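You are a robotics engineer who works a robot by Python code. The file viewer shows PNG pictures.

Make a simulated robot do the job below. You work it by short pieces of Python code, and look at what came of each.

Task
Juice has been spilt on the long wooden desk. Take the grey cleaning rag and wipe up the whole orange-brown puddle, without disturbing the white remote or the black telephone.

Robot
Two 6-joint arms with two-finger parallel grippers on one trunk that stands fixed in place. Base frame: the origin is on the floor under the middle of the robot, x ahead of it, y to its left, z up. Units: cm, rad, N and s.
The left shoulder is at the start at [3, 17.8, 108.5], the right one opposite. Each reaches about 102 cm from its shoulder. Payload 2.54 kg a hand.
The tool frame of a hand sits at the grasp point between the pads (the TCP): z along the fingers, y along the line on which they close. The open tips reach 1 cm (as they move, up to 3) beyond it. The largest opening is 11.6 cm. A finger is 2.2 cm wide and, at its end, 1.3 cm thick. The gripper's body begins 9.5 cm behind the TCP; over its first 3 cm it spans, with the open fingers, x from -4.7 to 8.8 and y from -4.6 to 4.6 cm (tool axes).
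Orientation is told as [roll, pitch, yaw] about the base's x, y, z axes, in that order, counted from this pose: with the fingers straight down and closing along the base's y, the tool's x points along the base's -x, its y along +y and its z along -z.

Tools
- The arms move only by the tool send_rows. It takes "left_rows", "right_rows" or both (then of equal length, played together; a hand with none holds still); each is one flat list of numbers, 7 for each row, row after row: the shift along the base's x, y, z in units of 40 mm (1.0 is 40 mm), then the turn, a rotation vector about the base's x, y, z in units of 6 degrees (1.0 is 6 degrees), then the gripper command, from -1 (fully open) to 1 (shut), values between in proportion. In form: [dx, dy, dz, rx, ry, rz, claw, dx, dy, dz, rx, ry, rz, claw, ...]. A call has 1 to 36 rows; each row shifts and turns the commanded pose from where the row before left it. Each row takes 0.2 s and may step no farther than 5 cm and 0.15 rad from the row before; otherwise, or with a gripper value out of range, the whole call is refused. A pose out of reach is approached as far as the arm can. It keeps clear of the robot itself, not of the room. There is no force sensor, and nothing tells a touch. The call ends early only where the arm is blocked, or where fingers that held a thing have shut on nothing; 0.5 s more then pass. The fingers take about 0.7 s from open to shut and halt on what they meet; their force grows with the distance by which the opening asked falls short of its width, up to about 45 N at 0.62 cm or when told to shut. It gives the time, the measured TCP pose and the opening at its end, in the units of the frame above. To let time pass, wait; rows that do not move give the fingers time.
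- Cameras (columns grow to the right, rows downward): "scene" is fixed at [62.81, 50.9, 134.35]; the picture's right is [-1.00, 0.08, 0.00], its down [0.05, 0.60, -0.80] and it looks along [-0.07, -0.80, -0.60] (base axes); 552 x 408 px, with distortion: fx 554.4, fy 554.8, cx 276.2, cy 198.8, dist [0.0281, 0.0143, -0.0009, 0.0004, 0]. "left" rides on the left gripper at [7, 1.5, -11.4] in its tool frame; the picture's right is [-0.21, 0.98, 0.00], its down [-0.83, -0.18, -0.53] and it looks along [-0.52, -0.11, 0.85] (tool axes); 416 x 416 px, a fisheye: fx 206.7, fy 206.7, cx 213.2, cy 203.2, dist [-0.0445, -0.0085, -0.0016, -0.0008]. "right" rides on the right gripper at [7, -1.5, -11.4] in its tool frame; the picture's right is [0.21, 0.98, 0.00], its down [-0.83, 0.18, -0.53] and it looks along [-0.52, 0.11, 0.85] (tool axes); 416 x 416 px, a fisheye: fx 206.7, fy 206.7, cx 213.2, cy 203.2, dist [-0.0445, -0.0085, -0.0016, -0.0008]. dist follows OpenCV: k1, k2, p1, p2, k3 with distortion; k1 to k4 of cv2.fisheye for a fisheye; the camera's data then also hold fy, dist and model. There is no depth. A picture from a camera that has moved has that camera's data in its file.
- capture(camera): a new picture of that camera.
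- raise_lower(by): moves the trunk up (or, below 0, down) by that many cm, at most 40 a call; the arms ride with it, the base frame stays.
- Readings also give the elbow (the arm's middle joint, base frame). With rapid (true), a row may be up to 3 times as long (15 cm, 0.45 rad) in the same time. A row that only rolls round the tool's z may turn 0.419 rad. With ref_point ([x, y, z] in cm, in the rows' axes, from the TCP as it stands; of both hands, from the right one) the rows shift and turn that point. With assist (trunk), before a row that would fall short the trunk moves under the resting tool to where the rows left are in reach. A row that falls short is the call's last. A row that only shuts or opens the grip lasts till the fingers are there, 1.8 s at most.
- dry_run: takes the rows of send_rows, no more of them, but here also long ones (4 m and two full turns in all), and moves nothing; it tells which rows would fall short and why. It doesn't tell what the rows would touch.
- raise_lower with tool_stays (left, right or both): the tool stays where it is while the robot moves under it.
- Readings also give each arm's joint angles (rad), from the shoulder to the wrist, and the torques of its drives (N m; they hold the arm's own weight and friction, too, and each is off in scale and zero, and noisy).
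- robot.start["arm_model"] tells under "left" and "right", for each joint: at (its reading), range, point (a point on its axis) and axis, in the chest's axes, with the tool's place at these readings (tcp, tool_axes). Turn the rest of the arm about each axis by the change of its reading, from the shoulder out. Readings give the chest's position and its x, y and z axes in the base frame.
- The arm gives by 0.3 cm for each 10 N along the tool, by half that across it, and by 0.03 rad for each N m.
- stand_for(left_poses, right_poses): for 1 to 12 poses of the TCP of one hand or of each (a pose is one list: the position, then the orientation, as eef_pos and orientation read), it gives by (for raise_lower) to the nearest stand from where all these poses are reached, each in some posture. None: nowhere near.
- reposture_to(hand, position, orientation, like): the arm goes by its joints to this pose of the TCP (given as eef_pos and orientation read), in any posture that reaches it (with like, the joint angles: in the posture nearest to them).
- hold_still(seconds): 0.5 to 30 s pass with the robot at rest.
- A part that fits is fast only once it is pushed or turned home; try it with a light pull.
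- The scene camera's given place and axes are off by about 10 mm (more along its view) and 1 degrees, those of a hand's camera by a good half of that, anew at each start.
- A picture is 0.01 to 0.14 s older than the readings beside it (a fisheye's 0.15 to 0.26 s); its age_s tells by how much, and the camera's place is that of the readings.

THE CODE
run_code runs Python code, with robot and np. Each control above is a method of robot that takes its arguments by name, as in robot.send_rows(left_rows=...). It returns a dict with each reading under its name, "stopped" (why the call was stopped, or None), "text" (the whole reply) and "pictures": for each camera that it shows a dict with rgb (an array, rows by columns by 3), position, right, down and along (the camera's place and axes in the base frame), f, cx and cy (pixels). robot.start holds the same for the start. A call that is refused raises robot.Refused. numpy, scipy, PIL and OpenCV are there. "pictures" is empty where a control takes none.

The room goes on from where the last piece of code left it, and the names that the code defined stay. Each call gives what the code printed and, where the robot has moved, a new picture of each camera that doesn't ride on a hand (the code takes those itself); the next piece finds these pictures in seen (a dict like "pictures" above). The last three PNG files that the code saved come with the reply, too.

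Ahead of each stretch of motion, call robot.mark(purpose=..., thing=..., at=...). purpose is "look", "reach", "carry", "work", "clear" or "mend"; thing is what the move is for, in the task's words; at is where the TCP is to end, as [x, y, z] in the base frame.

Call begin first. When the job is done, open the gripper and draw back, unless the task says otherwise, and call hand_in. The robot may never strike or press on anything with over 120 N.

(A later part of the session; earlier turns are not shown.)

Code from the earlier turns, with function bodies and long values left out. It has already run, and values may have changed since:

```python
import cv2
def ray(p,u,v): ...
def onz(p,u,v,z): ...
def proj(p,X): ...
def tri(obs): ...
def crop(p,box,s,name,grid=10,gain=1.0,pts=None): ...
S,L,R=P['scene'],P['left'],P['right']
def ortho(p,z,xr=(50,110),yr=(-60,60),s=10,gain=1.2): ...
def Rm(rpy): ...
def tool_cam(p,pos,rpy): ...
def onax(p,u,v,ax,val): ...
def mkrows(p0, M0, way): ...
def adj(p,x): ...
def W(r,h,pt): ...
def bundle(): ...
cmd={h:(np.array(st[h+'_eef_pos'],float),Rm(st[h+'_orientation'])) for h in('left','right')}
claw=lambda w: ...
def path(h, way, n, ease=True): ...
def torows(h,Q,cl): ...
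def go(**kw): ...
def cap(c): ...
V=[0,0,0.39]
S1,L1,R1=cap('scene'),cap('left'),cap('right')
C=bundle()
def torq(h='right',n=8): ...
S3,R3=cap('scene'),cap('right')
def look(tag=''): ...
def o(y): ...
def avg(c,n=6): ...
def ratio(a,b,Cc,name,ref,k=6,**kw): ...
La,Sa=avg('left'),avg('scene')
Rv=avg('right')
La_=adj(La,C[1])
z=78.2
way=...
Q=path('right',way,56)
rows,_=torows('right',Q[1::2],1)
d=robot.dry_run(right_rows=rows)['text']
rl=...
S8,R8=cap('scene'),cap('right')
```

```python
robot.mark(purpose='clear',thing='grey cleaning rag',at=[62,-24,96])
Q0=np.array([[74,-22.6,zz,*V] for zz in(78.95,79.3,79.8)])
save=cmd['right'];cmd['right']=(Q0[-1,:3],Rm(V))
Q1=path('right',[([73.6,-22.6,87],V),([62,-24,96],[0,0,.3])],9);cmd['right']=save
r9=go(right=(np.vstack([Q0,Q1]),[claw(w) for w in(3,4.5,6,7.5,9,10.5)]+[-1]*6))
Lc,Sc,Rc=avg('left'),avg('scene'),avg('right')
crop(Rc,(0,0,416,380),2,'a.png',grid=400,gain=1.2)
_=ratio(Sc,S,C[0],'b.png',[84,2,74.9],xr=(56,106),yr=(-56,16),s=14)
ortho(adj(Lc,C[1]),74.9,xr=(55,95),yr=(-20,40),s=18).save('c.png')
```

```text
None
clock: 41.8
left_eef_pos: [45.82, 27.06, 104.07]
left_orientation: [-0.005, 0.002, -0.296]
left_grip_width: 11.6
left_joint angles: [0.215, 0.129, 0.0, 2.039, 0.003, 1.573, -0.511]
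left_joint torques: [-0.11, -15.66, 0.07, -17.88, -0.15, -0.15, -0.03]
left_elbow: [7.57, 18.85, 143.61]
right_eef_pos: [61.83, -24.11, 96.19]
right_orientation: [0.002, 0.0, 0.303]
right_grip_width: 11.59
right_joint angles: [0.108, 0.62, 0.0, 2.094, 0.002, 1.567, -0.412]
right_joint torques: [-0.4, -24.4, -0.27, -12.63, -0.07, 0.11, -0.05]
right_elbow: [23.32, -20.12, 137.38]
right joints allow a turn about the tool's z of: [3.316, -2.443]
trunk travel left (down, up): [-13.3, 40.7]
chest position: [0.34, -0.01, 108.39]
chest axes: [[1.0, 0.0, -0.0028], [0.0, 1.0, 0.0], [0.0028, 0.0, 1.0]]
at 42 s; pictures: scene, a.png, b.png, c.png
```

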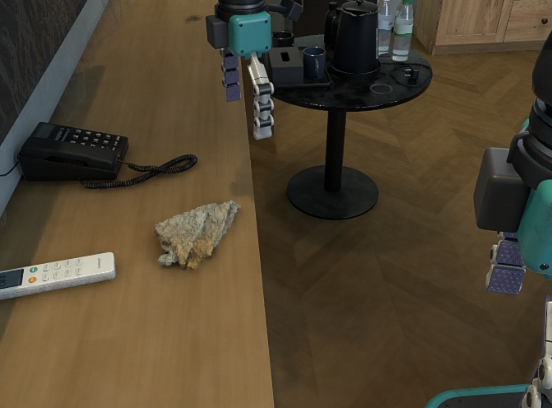

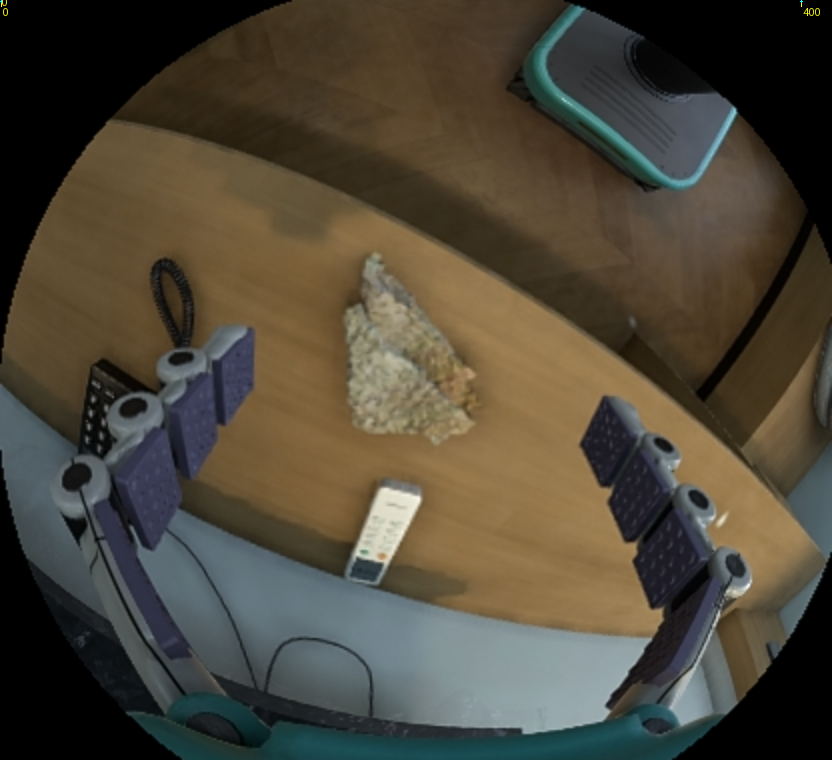

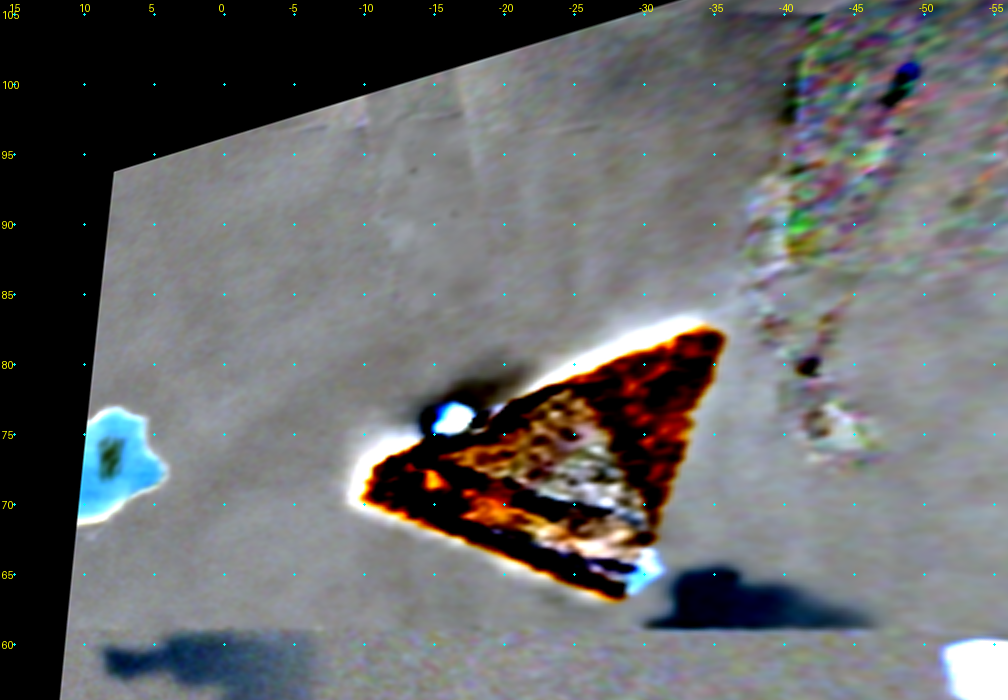

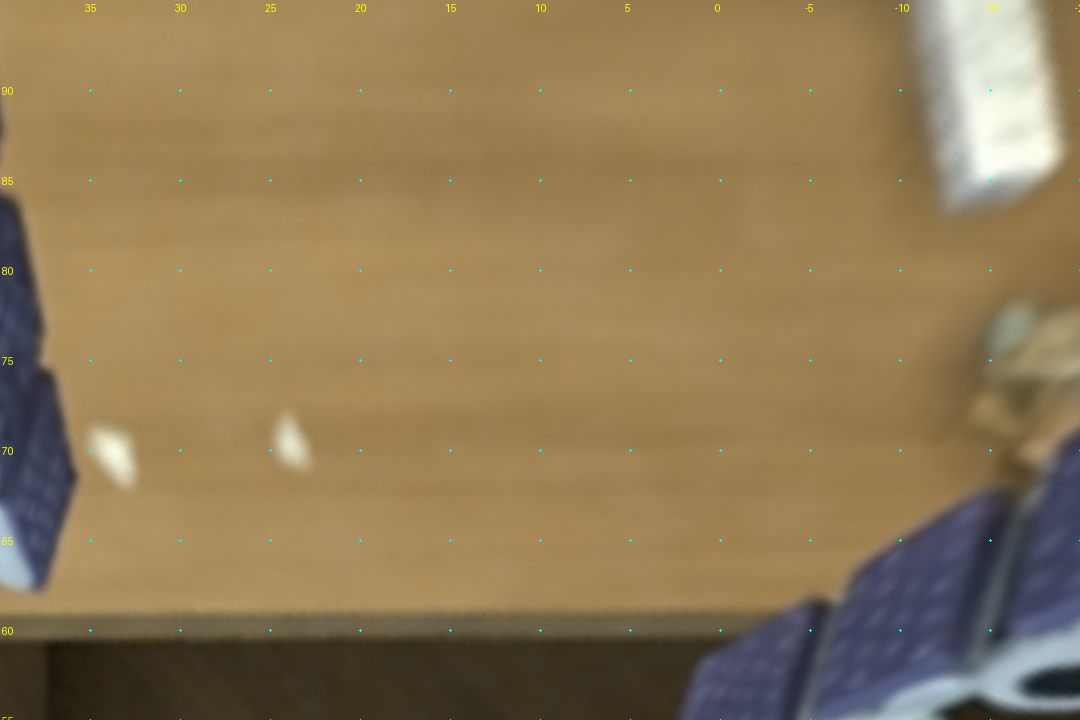

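Request:
hand_in()

```text
Handed in.
```

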